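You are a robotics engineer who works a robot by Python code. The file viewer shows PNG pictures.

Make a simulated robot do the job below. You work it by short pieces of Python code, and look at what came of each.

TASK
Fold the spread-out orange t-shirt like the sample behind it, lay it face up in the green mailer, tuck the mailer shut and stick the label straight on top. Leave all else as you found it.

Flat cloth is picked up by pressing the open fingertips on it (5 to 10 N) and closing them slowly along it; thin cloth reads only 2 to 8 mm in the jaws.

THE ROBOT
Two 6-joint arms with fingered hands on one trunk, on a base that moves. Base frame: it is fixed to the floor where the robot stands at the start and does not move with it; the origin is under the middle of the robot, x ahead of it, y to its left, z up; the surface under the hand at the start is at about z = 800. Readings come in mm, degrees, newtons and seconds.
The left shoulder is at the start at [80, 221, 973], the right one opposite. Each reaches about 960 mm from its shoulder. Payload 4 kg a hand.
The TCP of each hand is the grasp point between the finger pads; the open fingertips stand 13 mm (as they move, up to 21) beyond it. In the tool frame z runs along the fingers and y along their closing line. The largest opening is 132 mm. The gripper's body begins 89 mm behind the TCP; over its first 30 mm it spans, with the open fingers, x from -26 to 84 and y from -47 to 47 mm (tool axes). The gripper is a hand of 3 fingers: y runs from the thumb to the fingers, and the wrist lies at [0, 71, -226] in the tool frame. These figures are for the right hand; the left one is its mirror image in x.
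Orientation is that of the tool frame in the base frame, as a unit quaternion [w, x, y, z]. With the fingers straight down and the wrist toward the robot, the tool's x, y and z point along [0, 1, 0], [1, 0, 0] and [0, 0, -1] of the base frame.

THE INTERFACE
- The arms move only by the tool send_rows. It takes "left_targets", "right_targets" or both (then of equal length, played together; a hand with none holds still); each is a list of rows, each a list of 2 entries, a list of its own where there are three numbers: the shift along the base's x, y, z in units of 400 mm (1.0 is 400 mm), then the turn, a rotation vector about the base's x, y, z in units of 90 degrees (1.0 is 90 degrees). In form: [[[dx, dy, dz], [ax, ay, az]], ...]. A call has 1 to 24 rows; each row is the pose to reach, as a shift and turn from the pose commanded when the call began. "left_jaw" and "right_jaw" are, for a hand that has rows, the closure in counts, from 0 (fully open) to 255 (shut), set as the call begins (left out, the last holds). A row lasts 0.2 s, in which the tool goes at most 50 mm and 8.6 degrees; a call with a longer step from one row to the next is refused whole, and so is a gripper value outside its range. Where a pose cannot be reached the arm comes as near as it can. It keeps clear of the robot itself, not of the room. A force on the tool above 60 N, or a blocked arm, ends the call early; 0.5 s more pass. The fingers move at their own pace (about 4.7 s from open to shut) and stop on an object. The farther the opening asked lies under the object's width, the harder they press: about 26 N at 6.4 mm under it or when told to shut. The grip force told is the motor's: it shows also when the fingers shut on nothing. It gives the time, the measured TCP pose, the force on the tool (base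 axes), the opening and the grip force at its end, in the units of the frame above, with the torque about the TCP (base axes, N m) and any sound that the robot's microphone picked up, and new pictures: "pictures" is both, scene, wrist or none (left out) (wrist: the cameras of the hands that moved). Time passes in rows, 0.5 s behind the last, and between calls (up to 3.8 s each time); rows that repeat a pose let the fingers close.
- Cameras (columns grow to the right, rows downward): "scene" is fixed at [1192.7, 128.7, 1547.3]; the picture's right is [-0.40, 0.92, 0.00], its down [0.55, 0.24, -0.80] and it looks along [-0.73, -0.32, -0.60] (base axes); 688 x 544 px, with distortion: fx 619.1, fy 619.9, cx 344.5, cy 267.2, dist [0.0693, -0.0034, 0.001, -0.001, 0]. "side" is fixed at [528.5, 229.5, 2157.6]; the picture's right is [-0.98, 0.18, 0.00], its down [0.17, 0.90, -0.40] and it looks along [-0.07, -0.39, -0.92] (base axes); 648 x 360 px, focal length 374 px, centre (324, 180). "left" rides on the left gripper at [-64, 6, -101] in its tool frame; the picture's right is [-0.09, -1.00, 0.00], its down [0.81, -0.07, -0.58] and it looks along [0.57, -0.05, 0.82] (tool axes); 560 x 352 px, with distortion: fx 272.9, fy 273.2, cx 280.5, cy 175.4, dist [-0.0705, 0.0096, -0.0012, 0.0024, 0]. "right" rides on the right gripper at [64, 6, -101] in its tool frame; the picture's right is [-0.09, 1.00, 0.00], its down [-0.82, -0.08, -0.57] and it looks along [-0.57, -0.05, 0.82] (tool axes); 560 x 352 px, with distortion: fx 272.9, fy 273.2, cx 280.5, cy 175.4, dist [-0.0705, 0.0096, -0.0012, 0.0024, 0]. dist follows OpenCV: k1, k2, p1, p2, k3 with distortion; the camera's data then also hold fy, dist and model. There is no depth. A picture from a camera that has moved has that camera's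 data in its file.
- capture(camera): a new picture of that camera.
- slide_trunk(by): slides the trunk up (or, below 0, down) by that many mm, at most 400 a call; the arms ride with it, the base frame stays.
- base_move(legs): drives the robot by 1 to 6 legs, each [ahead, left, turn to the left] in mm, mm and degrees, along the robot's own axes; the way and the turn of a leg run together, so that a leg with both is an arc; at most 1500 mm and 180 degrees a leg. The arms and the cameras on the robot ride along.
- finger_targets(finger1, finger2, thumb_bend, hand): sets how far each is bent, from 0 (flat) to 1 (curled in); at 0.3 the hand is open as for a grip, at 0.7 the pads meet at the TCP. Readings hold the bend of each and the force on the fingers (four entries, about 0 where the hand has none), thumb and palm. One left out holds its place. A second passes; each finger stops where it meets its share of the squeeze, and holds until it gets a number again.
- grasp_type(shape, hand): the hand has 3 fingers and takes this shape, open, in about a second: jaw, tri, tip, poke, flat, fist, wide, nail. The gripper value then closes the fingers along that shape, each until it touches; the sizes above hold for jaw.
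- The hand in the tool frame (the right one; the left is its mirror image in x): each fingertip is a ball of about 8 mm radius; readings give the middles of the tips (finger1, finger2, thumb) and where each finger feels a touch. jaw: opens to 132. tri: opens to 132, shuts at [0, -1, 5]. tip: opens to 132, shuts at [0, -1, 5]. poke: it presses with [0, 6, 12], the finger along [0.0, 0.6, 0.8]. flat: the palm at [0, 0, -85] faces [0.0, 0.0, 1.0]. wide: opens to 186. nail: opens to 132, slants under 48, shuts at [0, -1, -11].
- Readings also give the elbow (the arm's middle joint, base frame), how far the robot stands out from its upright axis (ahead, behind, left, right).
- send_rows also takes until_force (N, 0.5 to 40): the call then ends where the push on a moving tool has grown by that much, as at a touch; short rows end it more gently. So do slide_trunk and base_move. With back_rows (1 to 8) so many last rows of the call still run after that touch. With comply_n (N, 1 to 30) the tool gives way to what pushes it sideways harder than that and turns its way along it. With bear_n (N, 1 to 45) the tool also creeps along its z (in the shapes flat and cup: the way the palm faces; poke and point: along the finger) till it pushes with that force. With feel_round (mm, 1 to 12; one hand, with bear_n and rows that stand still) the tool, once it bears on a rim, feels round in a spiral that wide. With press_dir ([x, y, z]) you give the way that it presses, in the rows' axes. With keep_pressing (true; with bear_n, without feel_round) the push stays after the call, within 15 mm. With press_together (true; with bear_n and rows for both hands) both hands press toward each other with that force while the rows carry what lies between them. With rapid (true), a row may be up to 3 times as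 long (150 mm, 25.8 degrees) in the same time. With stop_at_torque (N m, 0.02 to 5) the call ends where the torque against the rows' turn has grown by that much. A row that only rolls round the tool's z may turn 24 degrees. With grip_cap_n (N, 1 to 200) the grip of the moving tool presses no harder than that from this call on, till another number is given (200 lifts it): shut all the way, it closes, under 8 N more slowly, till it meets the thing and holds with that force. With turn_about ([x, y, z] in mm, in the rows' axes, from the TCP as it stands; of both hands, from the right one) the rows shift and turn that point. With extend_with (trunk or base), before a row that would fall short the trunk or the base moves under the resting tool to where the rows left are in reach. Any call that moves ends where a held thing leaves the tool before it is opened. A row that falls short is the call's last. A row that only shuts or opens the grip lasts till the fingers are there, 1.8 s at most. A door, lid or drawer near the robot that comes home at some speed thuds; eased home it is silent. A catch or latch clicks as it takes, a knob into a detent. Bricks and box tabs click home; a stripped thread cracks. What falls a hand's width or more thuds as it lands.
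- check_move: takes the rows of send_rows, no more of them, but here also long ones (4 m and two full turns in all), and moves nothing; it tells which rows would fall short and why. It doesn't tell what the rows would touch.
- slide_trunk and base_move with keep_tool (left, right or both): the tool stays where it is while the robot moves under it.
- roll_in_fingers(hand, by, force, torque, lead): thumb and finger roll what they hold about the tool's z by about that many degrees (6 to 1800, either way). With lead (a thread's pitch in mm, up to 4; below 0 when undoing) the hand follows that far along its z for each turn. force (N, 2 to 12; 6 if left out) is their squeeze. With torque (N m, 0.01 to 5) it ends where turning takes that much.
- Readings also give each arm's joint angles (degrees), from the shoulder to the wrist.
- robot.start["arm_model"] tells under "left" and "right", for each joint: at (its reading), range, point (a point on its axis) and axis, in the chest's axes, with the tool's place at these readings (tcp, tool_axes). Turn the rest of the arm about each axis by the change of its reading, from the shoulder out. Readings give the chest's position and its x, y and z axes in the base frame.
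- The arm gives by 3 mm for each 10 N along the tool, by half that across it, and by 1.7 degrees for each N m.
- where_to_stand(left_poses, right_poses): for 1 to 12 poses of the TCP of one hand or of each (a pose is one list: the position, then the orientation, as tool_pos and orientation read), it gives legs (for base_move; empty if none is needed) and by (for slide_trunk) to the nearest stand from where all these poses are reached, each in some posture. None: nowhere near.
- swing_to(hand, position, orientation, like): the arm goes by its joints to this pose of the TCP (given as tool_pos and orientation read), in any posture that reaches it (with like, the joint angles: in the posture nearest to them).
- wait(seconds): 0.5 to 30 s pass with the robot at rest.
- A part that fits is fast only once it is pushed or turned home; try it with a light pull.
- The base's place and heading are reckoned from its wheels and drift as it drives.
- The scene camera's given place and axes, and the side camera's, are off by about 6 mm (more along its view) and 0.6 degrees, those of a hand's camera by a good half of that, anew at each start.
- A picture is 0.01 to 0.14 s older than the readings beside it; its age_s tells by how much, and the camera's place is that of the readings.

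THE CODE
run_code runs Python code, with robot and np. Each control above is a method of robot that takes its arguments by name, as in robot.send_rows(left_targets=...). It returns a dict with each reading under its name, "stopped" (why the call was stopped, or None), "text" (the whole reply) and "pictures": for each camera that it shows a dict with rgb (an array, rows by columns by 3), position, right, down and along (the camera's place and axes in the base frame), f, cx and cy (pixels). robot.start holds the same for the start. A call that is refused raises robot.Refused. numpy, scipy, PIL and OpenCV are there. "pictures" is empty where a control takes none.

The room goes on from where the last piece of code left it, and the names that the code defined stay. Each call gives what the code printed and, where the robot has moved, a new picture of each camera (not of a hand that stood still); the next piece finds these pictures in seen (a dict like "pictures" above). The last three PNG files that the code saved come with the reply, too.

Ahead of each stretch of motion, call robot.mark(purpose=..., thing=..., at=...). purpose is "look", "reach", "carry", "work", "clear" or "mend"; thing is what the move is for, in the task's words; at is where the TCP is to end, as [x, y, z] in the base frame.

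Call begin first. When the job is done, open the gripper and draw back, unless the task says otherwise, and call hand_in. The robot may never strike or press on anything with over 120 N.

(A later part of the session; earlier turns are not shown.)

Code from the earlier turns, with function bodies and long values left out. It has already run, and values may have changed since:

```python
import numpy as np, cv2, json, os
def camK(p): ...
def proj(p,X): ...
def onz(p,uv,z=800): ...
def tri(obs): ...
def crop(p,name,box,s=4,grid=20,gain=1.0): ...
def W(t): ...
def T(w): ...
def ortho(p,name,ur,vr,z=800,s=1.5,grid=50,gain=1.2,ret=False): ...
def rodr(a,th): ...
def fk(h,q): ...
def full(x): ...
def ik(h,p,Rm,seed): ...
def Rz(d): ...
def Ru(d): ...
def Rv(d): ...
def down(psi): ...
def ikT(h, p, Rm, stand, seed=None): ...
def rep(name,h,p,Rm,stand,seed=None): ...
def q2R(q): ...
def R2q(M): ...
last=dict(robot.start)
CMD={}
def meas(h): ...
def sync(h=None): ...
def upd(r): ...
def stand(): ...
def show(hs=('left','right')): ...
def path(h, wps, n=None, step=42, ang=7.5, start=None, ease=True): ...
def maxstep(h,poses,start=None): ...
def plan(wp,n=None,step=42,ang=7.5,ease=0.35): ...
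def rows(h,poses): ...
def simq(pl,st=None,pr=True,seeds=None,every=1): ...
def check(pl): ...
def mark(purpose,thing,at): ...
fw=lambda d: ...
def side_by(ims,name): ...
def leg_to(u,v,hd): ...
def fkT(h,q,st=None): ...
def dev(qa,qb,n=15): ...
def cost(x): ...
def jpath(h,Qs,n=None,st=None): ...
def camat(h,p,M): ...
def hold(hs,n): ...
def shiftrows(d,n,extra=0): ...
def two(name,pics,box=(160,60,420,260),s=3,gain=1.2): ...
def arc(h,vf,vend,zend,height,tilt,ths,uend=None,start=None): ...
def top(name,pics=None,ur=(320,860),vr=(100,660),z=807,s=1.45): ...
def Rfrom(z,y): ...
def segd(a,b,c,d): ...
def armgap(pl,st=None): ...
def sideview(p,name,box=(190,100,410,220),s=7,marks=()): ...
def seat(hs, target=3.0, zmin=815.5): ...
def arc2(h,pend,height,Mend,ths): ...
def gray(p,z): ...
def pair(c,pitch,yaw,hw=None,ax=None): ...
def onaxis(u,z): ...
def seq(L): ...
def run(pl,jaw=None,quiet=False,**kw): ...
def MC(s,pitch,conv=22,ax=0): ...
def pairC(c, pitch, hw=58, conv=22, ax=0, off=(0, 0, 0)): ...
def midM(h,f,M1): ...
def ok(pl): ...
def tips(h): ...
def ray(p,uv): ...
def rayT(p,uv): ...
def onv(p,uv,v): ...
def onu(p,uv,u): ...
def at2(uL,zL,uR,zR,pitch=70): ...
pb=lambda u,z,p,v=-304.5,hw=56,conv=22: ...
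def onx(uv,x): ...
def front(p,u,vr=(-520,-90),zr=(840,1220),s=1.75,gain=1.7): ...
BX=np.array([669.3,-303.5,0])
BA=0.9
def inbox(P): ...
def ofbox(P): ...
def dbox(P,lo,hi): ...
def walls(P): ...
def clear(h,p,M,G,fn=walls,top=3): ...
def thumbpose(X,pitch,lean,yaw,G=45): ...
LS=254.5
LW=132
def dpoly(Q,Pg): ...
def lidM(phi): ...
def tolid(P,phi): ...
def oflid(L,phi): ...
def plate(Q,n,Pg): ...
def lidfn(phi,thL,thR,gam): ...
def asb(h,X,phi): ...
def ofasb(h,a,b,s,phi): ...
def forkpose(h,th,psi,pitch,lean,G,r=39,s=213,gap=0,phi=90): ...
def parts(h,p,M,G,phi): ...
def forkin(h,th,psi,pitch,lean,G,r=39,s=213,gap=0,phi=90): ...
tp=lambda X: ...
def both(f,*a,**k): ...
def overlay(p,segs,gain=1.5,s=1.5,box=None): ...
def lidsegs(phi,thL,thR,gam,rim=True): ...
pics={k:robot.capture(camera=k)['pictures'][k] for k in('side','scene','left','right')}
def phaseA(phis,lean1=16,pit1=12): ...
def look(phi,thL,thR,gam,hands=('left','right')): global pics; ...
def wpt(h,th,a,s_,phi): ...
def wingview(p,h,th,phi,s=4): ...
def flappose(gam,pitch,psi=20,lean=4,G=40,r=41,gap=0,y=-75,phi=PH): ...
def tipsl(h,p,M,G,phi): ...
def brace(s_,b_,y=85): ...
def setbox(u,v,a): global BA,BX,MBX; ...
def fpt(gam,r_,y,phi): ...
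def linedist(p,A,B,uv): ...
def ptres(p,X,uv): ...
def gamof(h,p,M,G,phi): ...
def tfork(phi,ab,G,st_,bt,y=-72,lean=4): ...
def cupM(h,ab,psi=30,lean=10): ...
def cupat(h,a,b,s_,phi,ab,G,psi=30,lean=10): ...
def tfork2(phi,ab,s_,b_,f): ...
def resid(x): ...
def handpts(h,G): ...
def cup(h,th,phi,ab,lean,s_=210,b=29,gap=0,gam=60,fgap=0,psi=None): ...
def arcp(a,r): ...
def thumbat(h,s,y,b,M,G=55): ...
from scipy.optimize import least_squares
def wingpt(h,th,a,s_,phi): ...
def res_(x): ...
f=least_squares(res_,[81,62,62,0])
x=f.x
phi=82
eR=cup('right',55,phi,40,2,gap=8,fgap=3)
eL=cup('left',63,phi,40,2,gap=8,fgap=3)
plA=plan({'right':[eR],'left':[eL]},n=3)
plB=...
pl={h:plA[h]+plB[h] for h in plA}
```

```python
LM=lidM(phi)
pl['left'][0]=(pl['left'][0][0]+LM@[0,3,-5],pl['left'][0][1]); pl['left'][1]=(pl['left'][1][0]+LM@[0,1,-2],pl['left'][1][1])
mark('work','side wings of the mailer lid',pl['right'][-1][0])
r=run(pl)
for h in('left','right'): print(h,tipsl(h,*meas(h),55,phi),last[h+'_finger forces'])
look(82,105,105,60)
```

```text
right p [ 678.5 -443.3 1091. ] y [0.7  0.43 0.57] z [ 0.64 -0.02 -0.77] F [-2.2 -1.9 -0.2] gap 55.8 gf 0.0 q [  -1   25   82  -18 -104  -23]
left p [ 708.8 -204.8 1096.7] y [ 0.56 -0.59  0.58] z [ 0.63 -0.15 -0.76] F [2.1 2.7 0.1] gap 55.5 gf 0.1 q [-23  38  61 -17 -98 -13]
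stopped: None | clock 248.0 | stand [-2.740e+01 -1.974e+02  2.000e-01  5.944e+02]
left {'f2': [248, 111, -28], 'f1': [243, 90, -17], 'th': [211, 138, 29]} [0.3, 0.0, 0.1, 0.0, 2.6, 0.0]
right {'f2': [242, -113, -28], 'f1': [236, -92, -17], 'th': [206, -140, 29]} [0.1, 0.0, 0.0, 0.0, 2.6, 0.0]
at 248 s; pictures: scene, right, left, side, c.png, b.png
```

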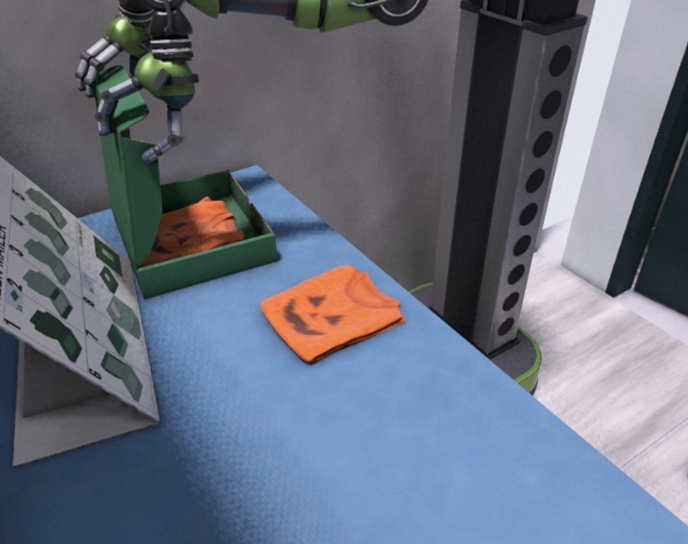

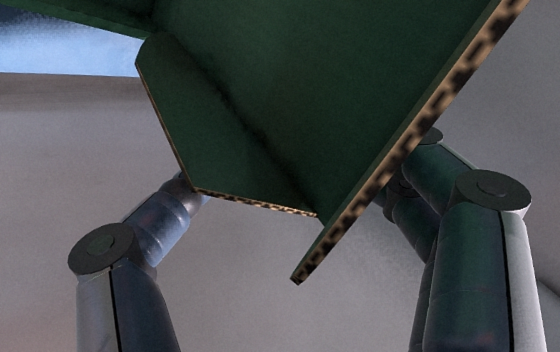

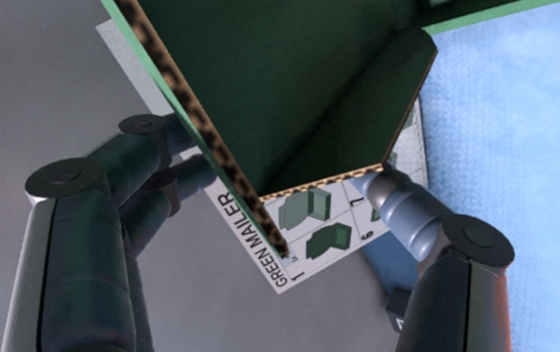

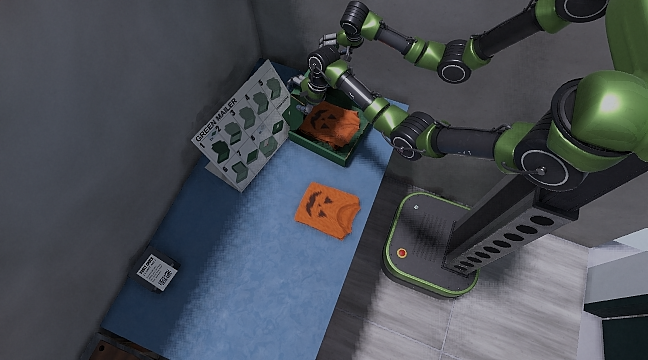

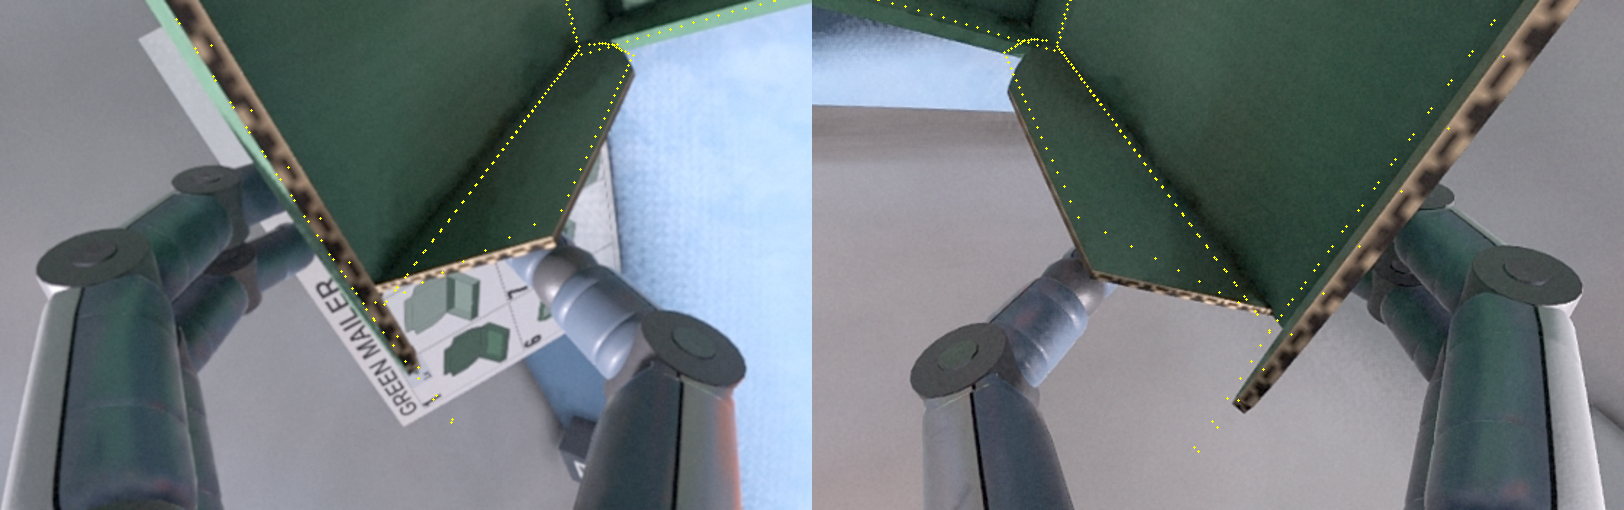

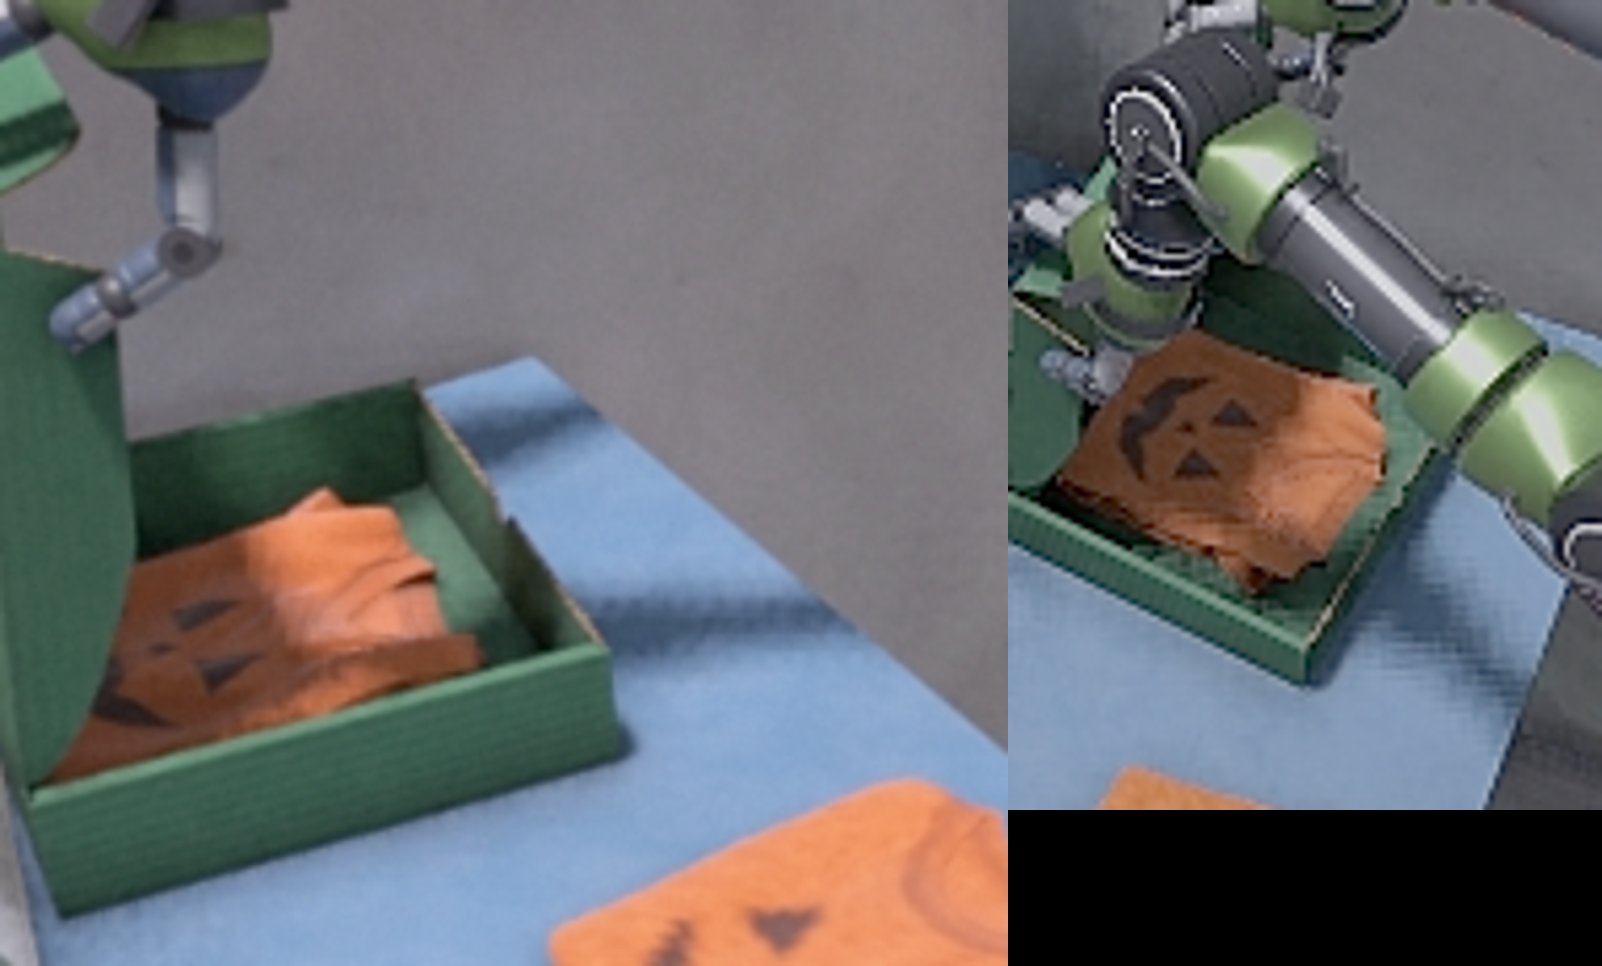

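```python
sync()
def fitlid(obs,x0,pr=True,prior=(0.3,0.3,0.5)):
    # x = phi, thL, thR, du, dv, dyaw ; obs: list of (cam,kind,args,uv,w)
    B0=(BX[0],BX[1],BA)
    def res(x):
        phi,tl,tr,du,dv,da=x; setbox(B0[0]+du,B0[1]+dv,B0[2]+da); th={'left':tl,'right':tr}; o=[]
        for cam,kind,a,uv,w in obs:
            if kind=='wing': o+=list(w*ptres(pics[cam],wingpt(a[0],th[a[0]],a[1],a[2],phi),uv))
            elif kind=='lid': o+=list(w*ptres(pics[cam],oflid(a,phi),uv))
            elif kind=='box': o+=list(w*ptres(pics[cam],ofbox(a),uv))
            elif kind=='boxline': o.append(w*linedist(pics[cam],ofbox(a[0]),ofbox(a[1]),uv))
            elif kind=='lidline': o.append(w*linedist(pics[cam],oflid(a[0],phi),oflid(a[1],phi),uv))
        return np.r_[o,prior[0]*du,prior[1]*dv,prior[2]*da,1e-3*(tl-x0[1]),1e-3*(tr-x0[2]),1e-3*(phi-x0[0])]
    f=least_squares(res,list(x0)+[0,0,0]); rr=res(f.x); out=f.x.copy(); out[3:]+=B0
    if pr: print('phi,thL,thR,u,v,yaw',out.round(1),'res',rr.round(1))
    setbox(*B0); return out
obs=[('left','wing',('left',53,227),(383,166),1),('left','wing',('left',53,110),(437,51),.4),('left','wing',('left',0,247),(259,199),.7),
     ('right','wing',('right',53,227),(194,189),1),('right','wing',('right',53,110),(136,63),.4),('right','wing',('right',0,247),(318,215),.7)]
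x=fitlid(obs,(82,103,98))
```

```text
phi,thL,thR,u,v,yaw [  83.5   92.5   91.   732.  -329.9   -6.1] res [-0.2 -0.1 -0.2 -0.4  0.2 -0.1  0.5  0.3  1.4 -0.1  0.1 -0.2 -0.  -0.2
  0.1 -0.  -0.1  0.1  0.4 -0.6  0.6 -0.  -0.   0. ]
at 248 s; pictures: none, as the robot has not moved
```

```python
setbox(*x[3:])
side_by([overlay(pics['left'],lidsegs(x[0],x[1],x[2],58),1.8,4,(330,0,530,200)),overlay(pics['right'],lidsegs(x[0],x[1],x[2],58),1.8,4,(50,0,250,200))],'c.png')
side_by([overlay(pics['scene'],lidsegs(x[0],x[1],x[2],58),1.5,4,(70,50,290,300)),overlay(pics['scene'],[],1.8,7,(100,150,210,290))],'b.png')
for h in('left','right'): print(h,tipsl(h,*meas(h),55,x[0]), {k:v for k,v in last.items() if k.startswith(h) and ('touch' in k or 'tip' in k)})
```

```text
left {'f2': [248, 113, -23], 'f1': [243, 93, -11], 'th': [210, 141, 33]} {'left_fingertips': [[-12.6, 34.6, 5.0], [12.0, 34.5, 5.1], [-0.5, -37.5, 4.1]], 'left_touch': [None, None, [-5.6, -33.4, 4.3]]}
right {'f2': [243, -111, -18], 'f1': [237, -90, -7], 'th': [206, -137, 39]} {'right_fingertips': [[12.0, 36.1, 4.9], [-12.6, 35.2, 5.2], [0.0, -37.4, 3.9]], 'right_touch': [None, None, [5.9, -34.2, 4.4]]}
at 248 s; pictures: c.png, b.png
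```

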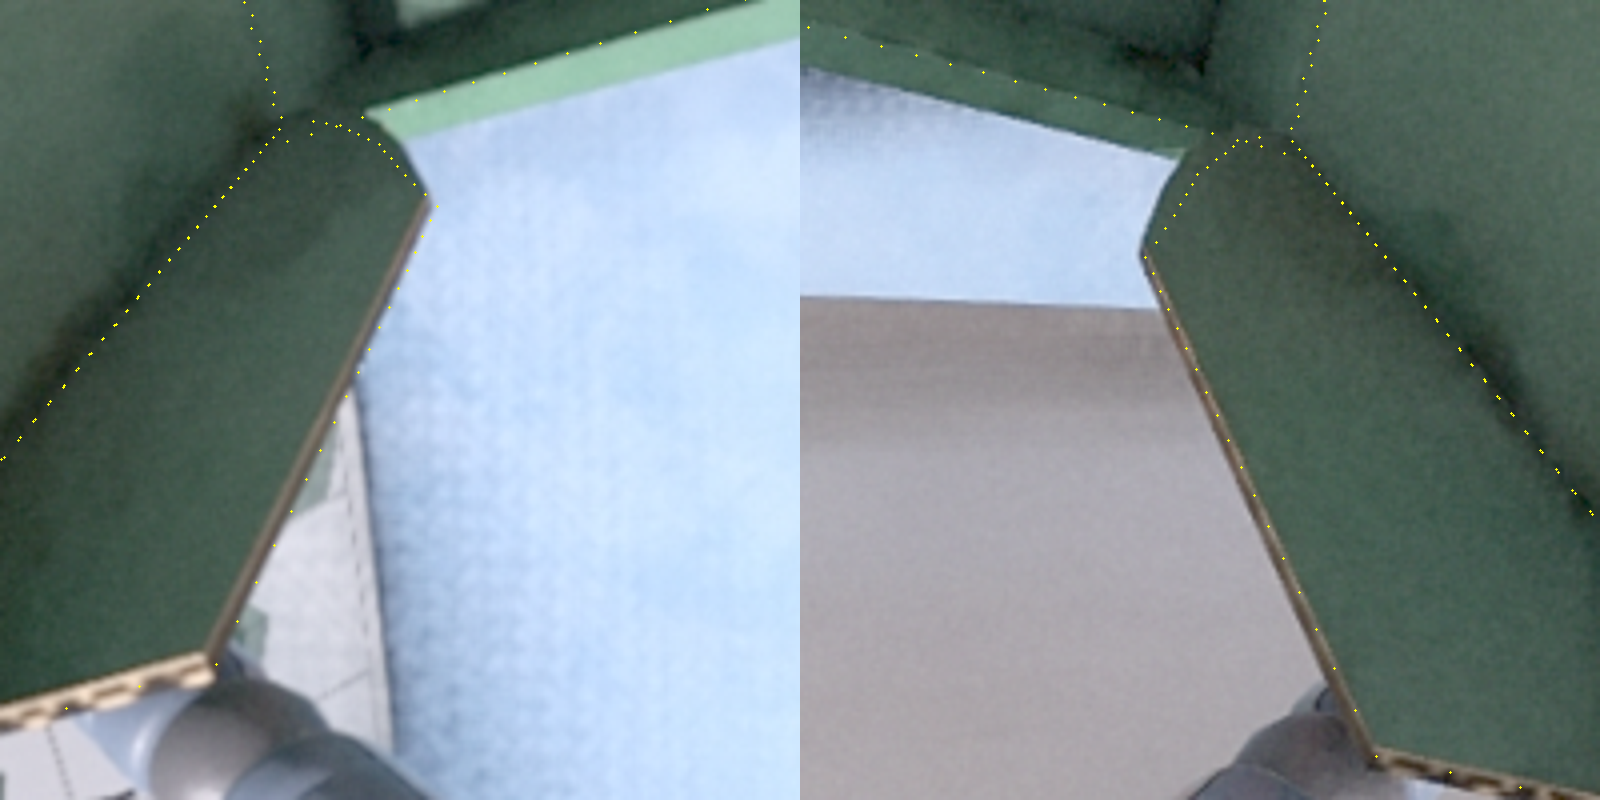

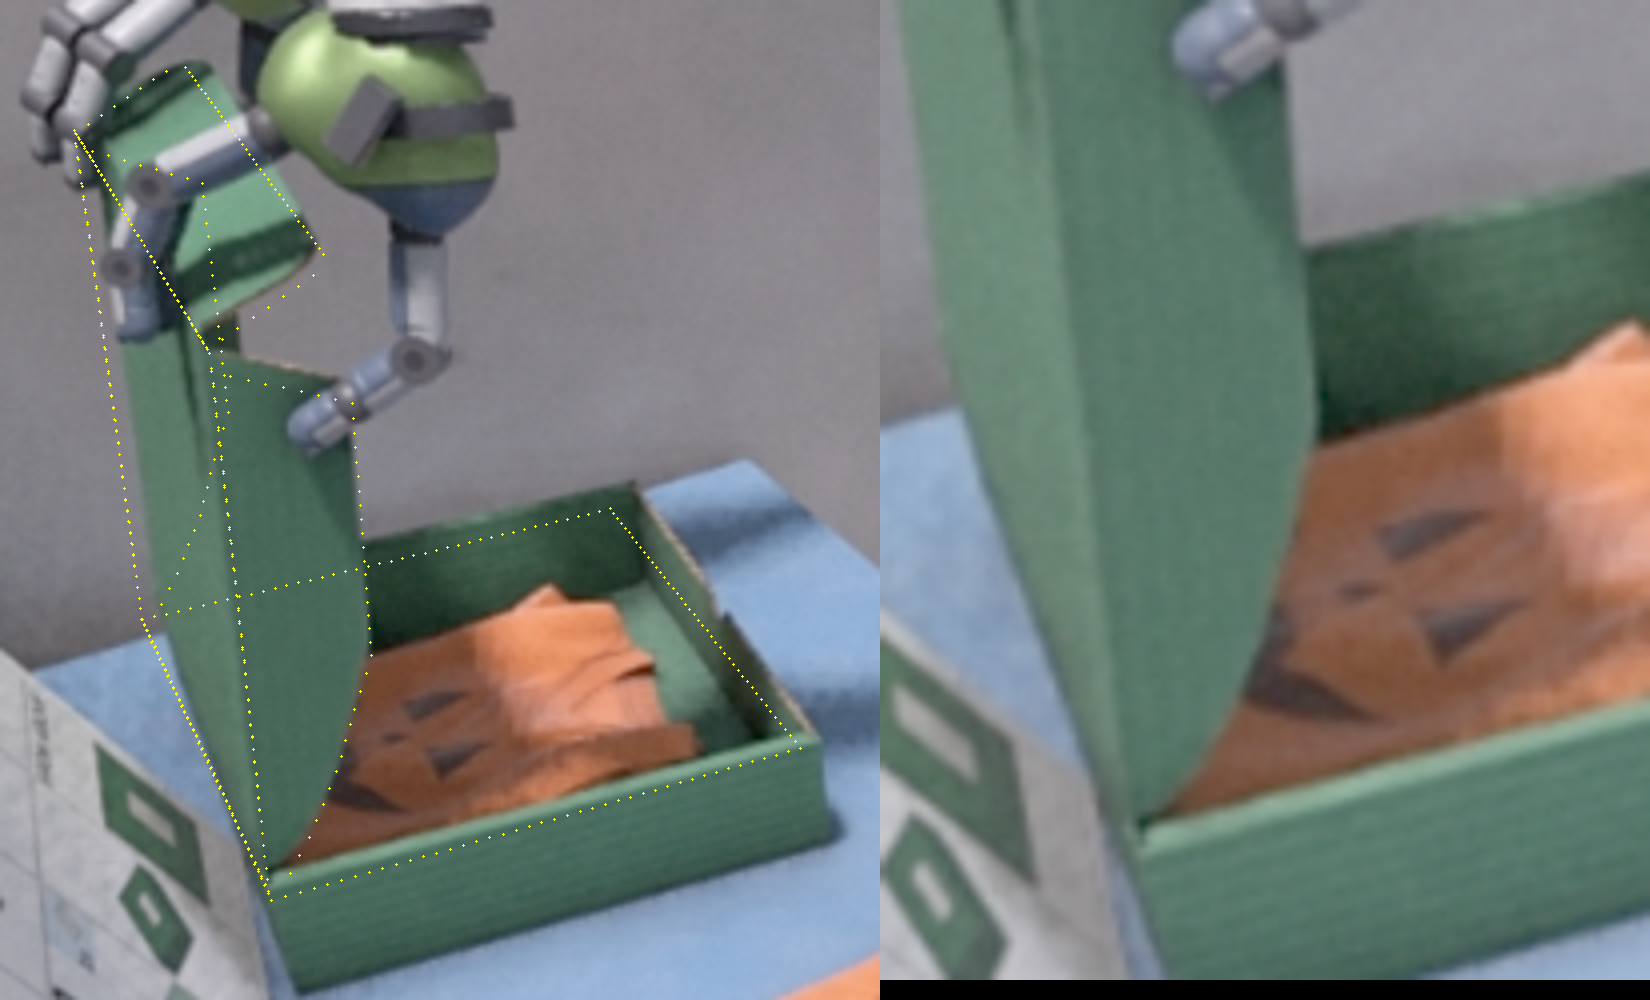

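```python
setbox(731,-329,-7.0)
def cupphi(h,phi,gap=-7,fg=0.5,s_=210,b=29):
    ab=np.interp(phi,[15,30,45,65,80],[45,44,43,41,40]); ln=np.interp(phi,[15,45,65,80],[8,8,6,4])
    return cup(h,105,phi,ab,ln,gap=gap,fgap=fg,s_=s_,b=b)
pl={h:[cupphi(h,f,g) for f,g in((82,-3),(80.5,-6),(77.5,-7),(73,-7),(68,-7),(63,-7),(58.5,-7),(55,-7))] for h in('left','right')}
for h in pl:
    print(h,tipsl(h,*CMD[h],55,82.5),tipsl(h,*pl[h][0],55,82),tipsl(h,*pl[h][-1],55,55),maxstep(h,pl[h]))
armgap(pl)
if ok(pl):
    mark('work','lid of the mailer',pl['right'][-1][0])
    r=run(pl)
    for h in('left','right'): print(h,tipsl(h,*meas(h),55,55),last[h+'_finger forces'],last[h+'_touch'])
    look(55,105,105,58)
```

```text
left {'f2': [248, 112, -26], 'f1': [243, 92, -15], 'th': [211, 139, 30]} {'f2': [247, 107, -28], 'f1': [241, 86, -17], 'th': [210, 134, 29]} {'f2': [221, 88, -30], 'f1': [221, 71, -13], 'th': [210, 130, 29]} 0.4057122369218944
right {'f2': [242, -111, -25], 'f1': [236, -91, -14], 'th': [206, -139, 32]} {'f2': [247, -107, -28], 'f1': [241, -86, -17], 'th': [210, -134, 29]} {'f2': [221, -88, -30], 'f1': [221, -71, -13], 'th': [210, -130, 29]} 0.40571223692189445
arm gap [80 74 72 70 67 65 67 67] {'left': 'err 0 marg 16 low 1228', 'right': 'err 0 marg 11 low 1200'}
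left p [ 615.2 -208.6 1046.3] y [ 0.39 -0.74  0.54] z [ 0.64 -0.21 -0.74] F [1.9 2.6 1.9] gap 55.5 gf 0.1 q [-28  20  80 -24 -95 -20]
right p [ 589.1 -417.8 1046.1] y [0.56 0.62 0.55] z [ 0.68  0.04 -0.74] F [-1.1 -2.1 -0.5] gap 54.9 gf 0.1 q [ -4   7  97 -22 -96 -30]
stopped: None | clock 250.4 | stand [-2.880e+01 -1.974e+02  2.000e-01  5.945e+02]
left {'f2': [222, 89, -30], 'f1': [222, 72, -13], 'th': [211, 130, 29]} [2.0, 0.0, 0.0, 0.0, 3.4, 0.0] [[-16.7, 31.8, 4.3], None, [-3.6, -31.2, 5.5]]
right {'f2': [222, -89, -30], 'f1': [222, -72, -13], 'th': [211, -130, 29]} [1.8, 0.0, 0.0, 0.0, 3.9, 0.1] [[15.6, 30.9, 4.1], None, [3.0, -30.5, 5.6]]
at 250 s; pictures: scene, right, left, side, c.png, b.png
```

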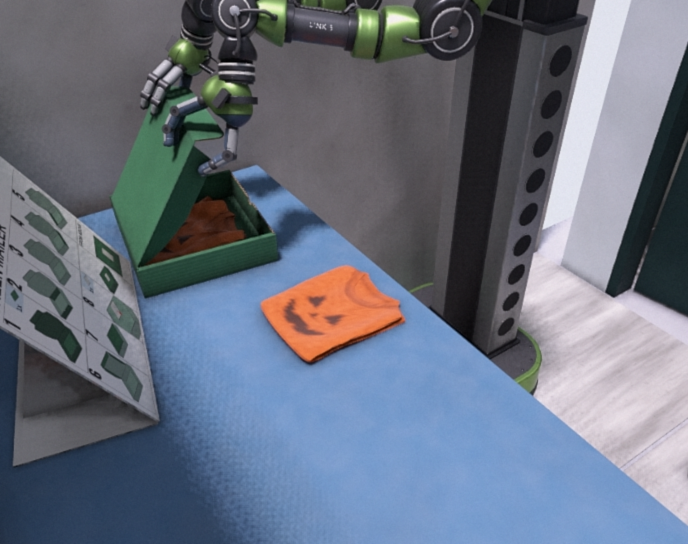

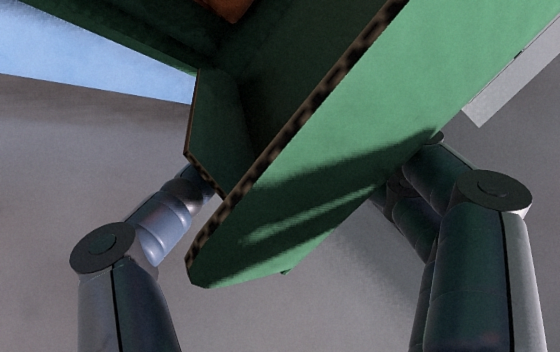

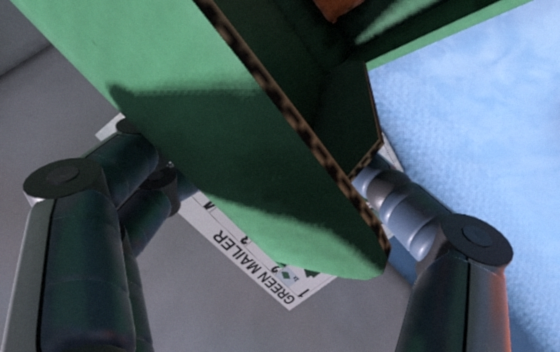

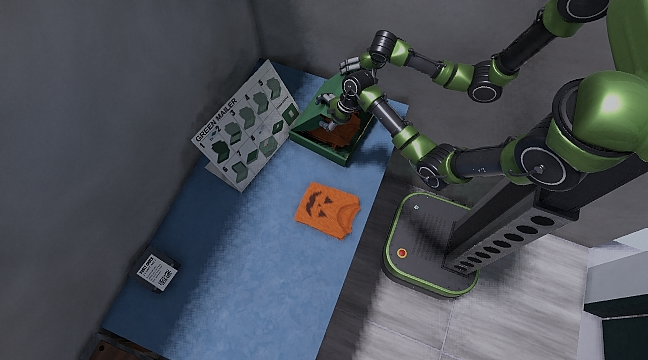

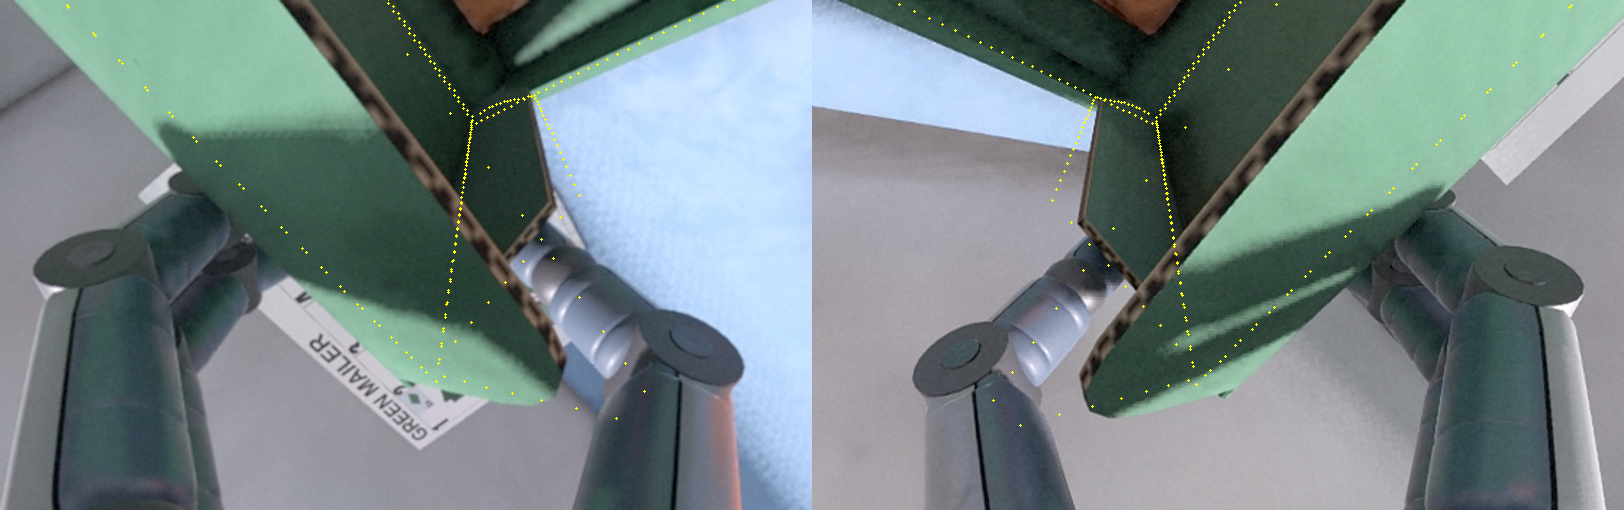

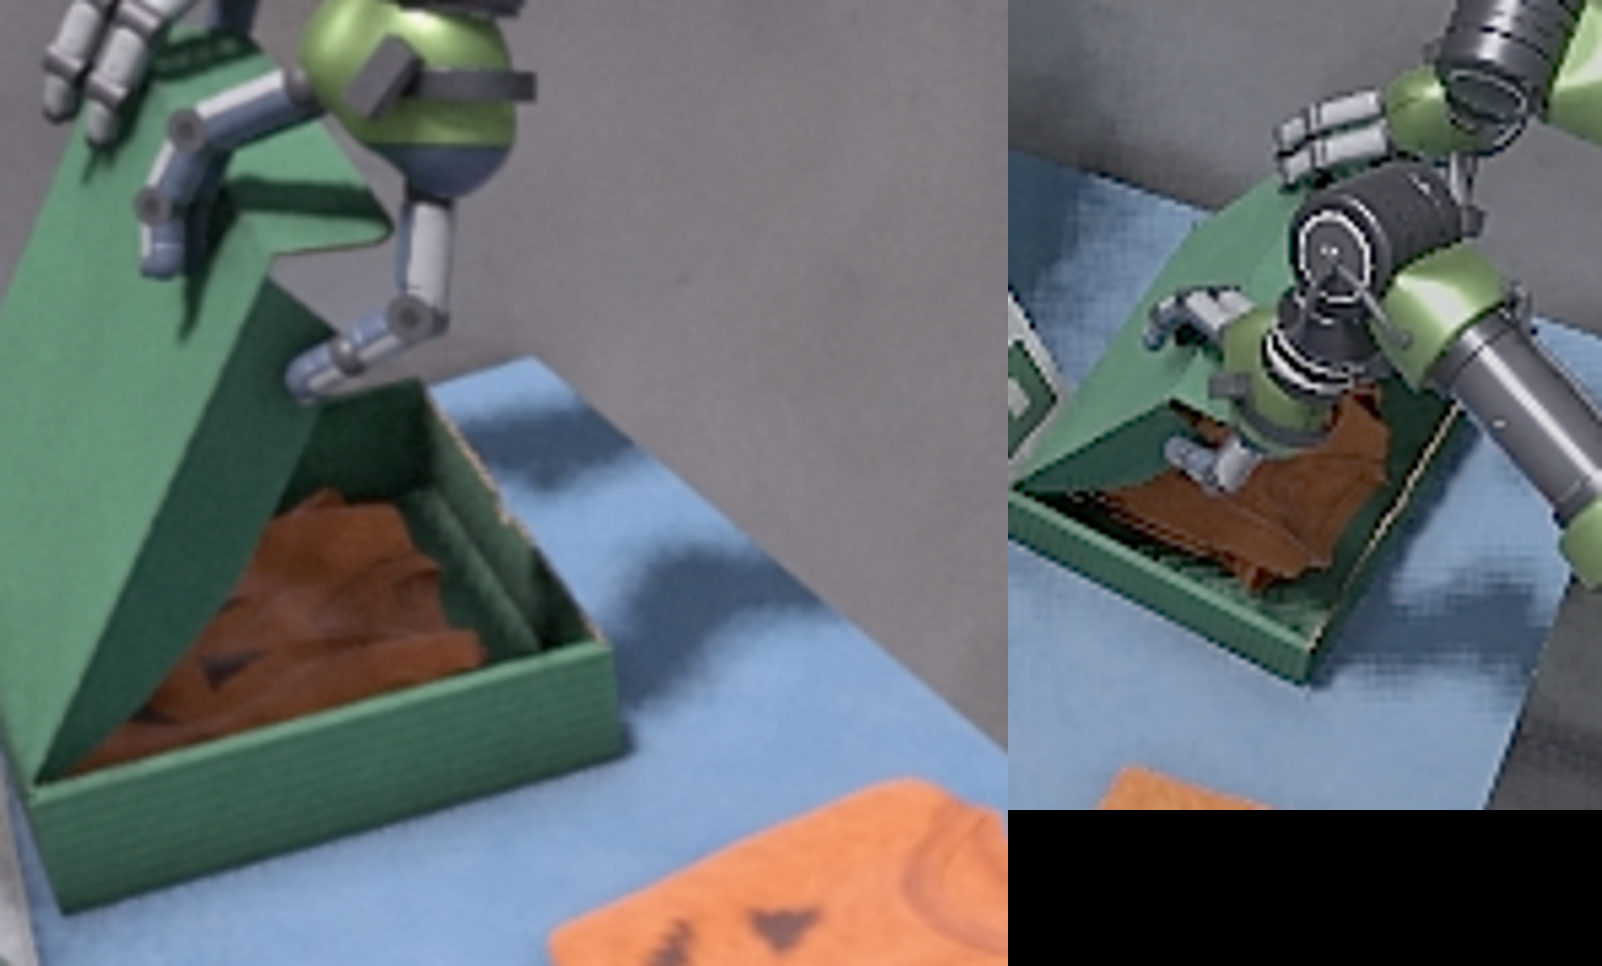

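```python
side_by([overlay(pics['left'],[],1.9,4,(270,20,470,240)),overlay(pics['right'],[],1.9,4,(120,20,320,240))],'c.png')
obs=[('left','wing',('left',53,227),(381,142),1),('left','wing',('left',53,110),(366,66),.3),
     ('right','wing',('right',53,227),(185,152),1),('right','wing',('right',53,110),(197,70),.3),('right','lid',(LS,-LW,-1.5),(284,273),.7)]
x=fitlid(obs,(56,103,103))
b0=(BX[0],BX[1],BA); setbox(*x[3:])
for h in('left','right'): print(h,tipsl(h,*meas(h),55,x[0]))
side_by([overlay(pics[k],lidsegs(x[0],x[1],x[2],58),s=1.45) for k in('left','right')],'b.png')
setbox(*b0)
```

```text
phi,thL,thR,u,v,yaw [  57.   106.   105.8  730.1 -328.6   -6.5] res [ 0.   0.1  0.1  0.3 -0.1  0.2 -0.1 -0.1 -0.   0.5  0.1  0.3 -0.1 -0.1
 -0.1 -0.3  0.1  0.3  0.   0.   0. ]
left {'f2': [222, 89, -24], 'f1': [222, 73, -7], 'th': [208, 131, 34]}
right {'f2': [223, -88, -22], 'f1': [222, -71, -6], 'th': [210, -129, 37]}
at 250 s; pictures: c.png, b.png
```

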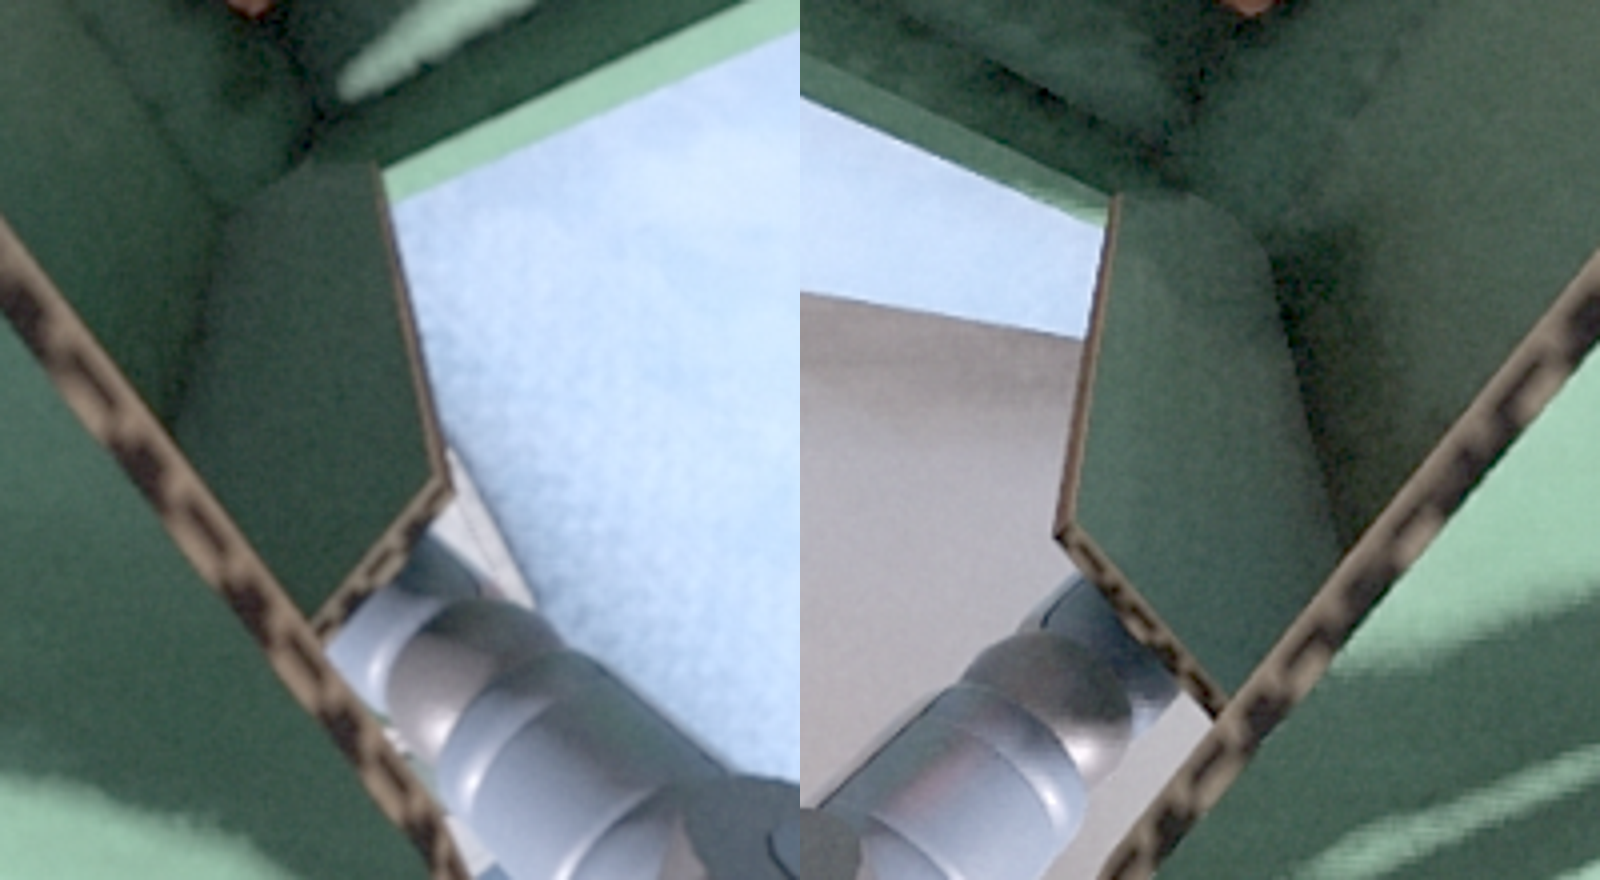

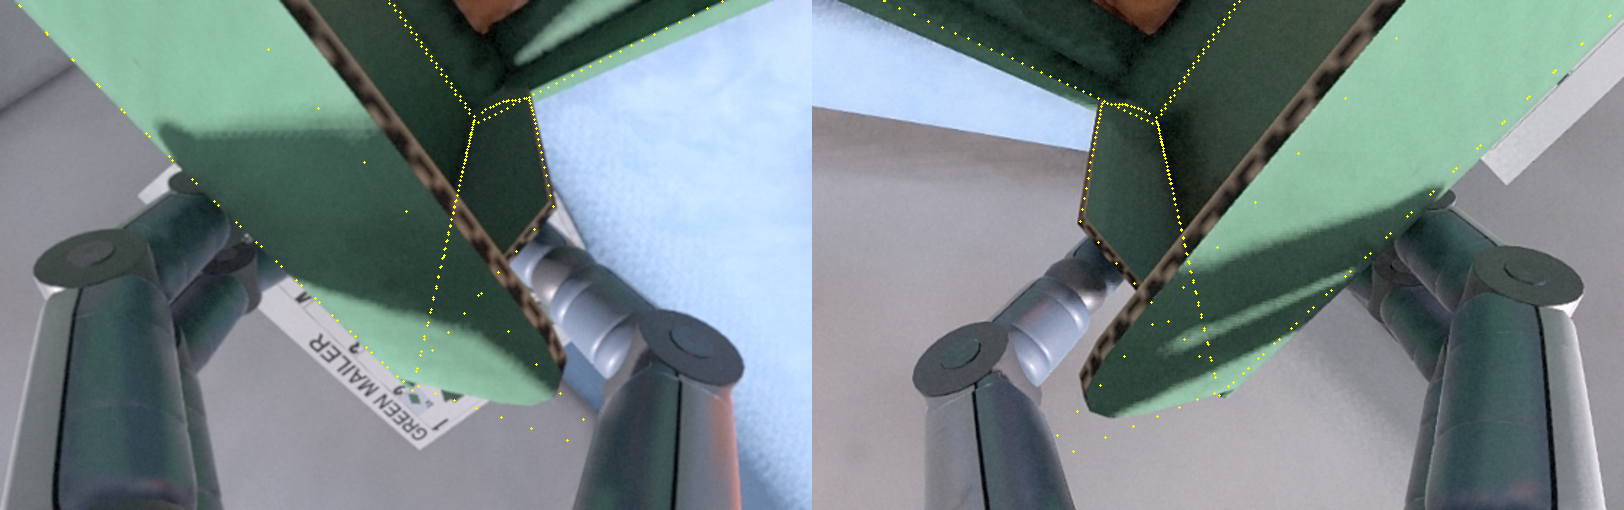

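```python
setbox(730.6,-328.8,-6.8)
for f in(45,35,28,22,18,15,13):
    print(f,[(h,tipsl(h,*cupphi(h,f),55,f+2)['f1'],clear(h,*cupphi(h,f),55,walls,2)) for h in('left','right')])
plall={h:[cupphi(h,f) for f in(52,47,42,37,32,28,24,20,17,15)] for h in('left','right')}
armgap(plall); simq({h:[plall[h][-1]] for h in plall})
pl={h:[cupphi(h,f) for f in(52,47,41,35,30.5,28)] for h in('left','right')}
if ok(plall):
    mark('work','lid of the mailer',pl['right'][-1][0])
    r=run(pl)
    for h in('left','right'): print(h,tipsl(h,*meas(h),55,30),last[h+'_finger forces'],last[h+'_touch'])
    look(30,106,106,54)
```

```text
45 [('left', [216, 71, -6], [(121.3, 'Lw', 'td'), (146.4, 'front', 'td')]), ('right', [216, -71, -6], [(100.6, 'room', 'plate'), (121.3, 'Rw', 'td')])]
35 [('left', [209, 70, -6], [(90.1, 'Lw', 'td'), (109.5, 'front', 'td')]), ('right', [209, -70, -6], [(90.1, 'Rw', 'td'), (103.5, 'room', 'plate')])]
28 [('left', [204, 71, -6], [(66.4, 'Lw', 'td'), (84.1, 'front', 'td')]), ('right', [204, -71, -6], [(66.4, 'Rw', 'td'), (84.1, 'front', 'td')])]
22 [('left', [200, 72, -6], [(45.3, 'Lw', 'td'), (63.2, 'front', 'td')]), ('right', [200, -72, -6], [(45.3, 'Rw', 'td'), (63.2, 'front', 'td')])]
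18 [('left', [197, 72, -6], [(30.9, 'Lw', 'td'), (49.7, 'front', 'td')]), ('right', [197, -72, -6], [(30.9, 'Rw', 'td'), (49.7, 'front', 'td')])]
15 [('left', [194, 73, -6], [(20.1, 'Lw', 'td'), (39.8, 'front', 'td')]), ('right', [194, -73, -6], [(20.1, 'Rw', 'td'), (39.8, 'front', 'td')])]
13 [('left', [192, 73, -7], [(13.0, 'Lw', 'td'), (33.2, 'front', 'td')]), ('right', [192, -73, -7], [(13.0, 'Rw', 'td'), (33.2, 'front', 'td')])]
arm gap [68 71 72 72 72 73 74 75 78 79] {'left': 'err 0 marg 20 low 1117', 'right': 'err 0 marg 20 low 1117'}
l 0 [ 548 -200  918] q [-32  10  72 -24 -77  -8] e0 m38 elb [ 136  -29 1205] wr [ 421 -201 1117]
r 0 [ 523 -411  918] q [ -6  -4  88 -23 -75 -20] e0 m40 elb [  65 -416 1191] wr [ 399 -380 1117]
left p [ 557.9 -202.4  964.1] y [ 0.35 -0.75  0.56] z [ 0.67 -0.23 -0.71] F [1.5 2.  1.3] gap 54.3 gf 0.0 q [-31  10  79 -25 -84 -14]
right p [ 532.8 -410.5  964.5] y [0.51 0.65 0.56] z [ 0.7   0.06 -0.71] F [-2.1 -1.3  0.5] gap 54.0 gf 0.0 q [ -6  -3  94 -23 -82 -25]
stopped: None | clock 252.2 | stand [-2.990e+01 -1.968e+02  2.000e-01  5.944e+02]
left {'f2': [198, 88, -22], 'f1': [205, 71, -6], 'th': [209, 130, 36]} [2.0, 0.0, 0.0, 0.0, 3.6, 0.0] [[-16.3, 29.7, 6.9], None, [-3.0, -30.0, 4.8]]
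right {'f2': [198, -87, -22], 'f1': [206, -70, -6], 'th': [210, -130, 36]} [1.5, 0.1, 0.0, 0.0, 2.9, 0.0] [[16.1, 31.0, 6.9], None, [3.5, -30.3, 5.0]]
at 252 s; pictures: scene, right, left, side, c.png, b.png
```

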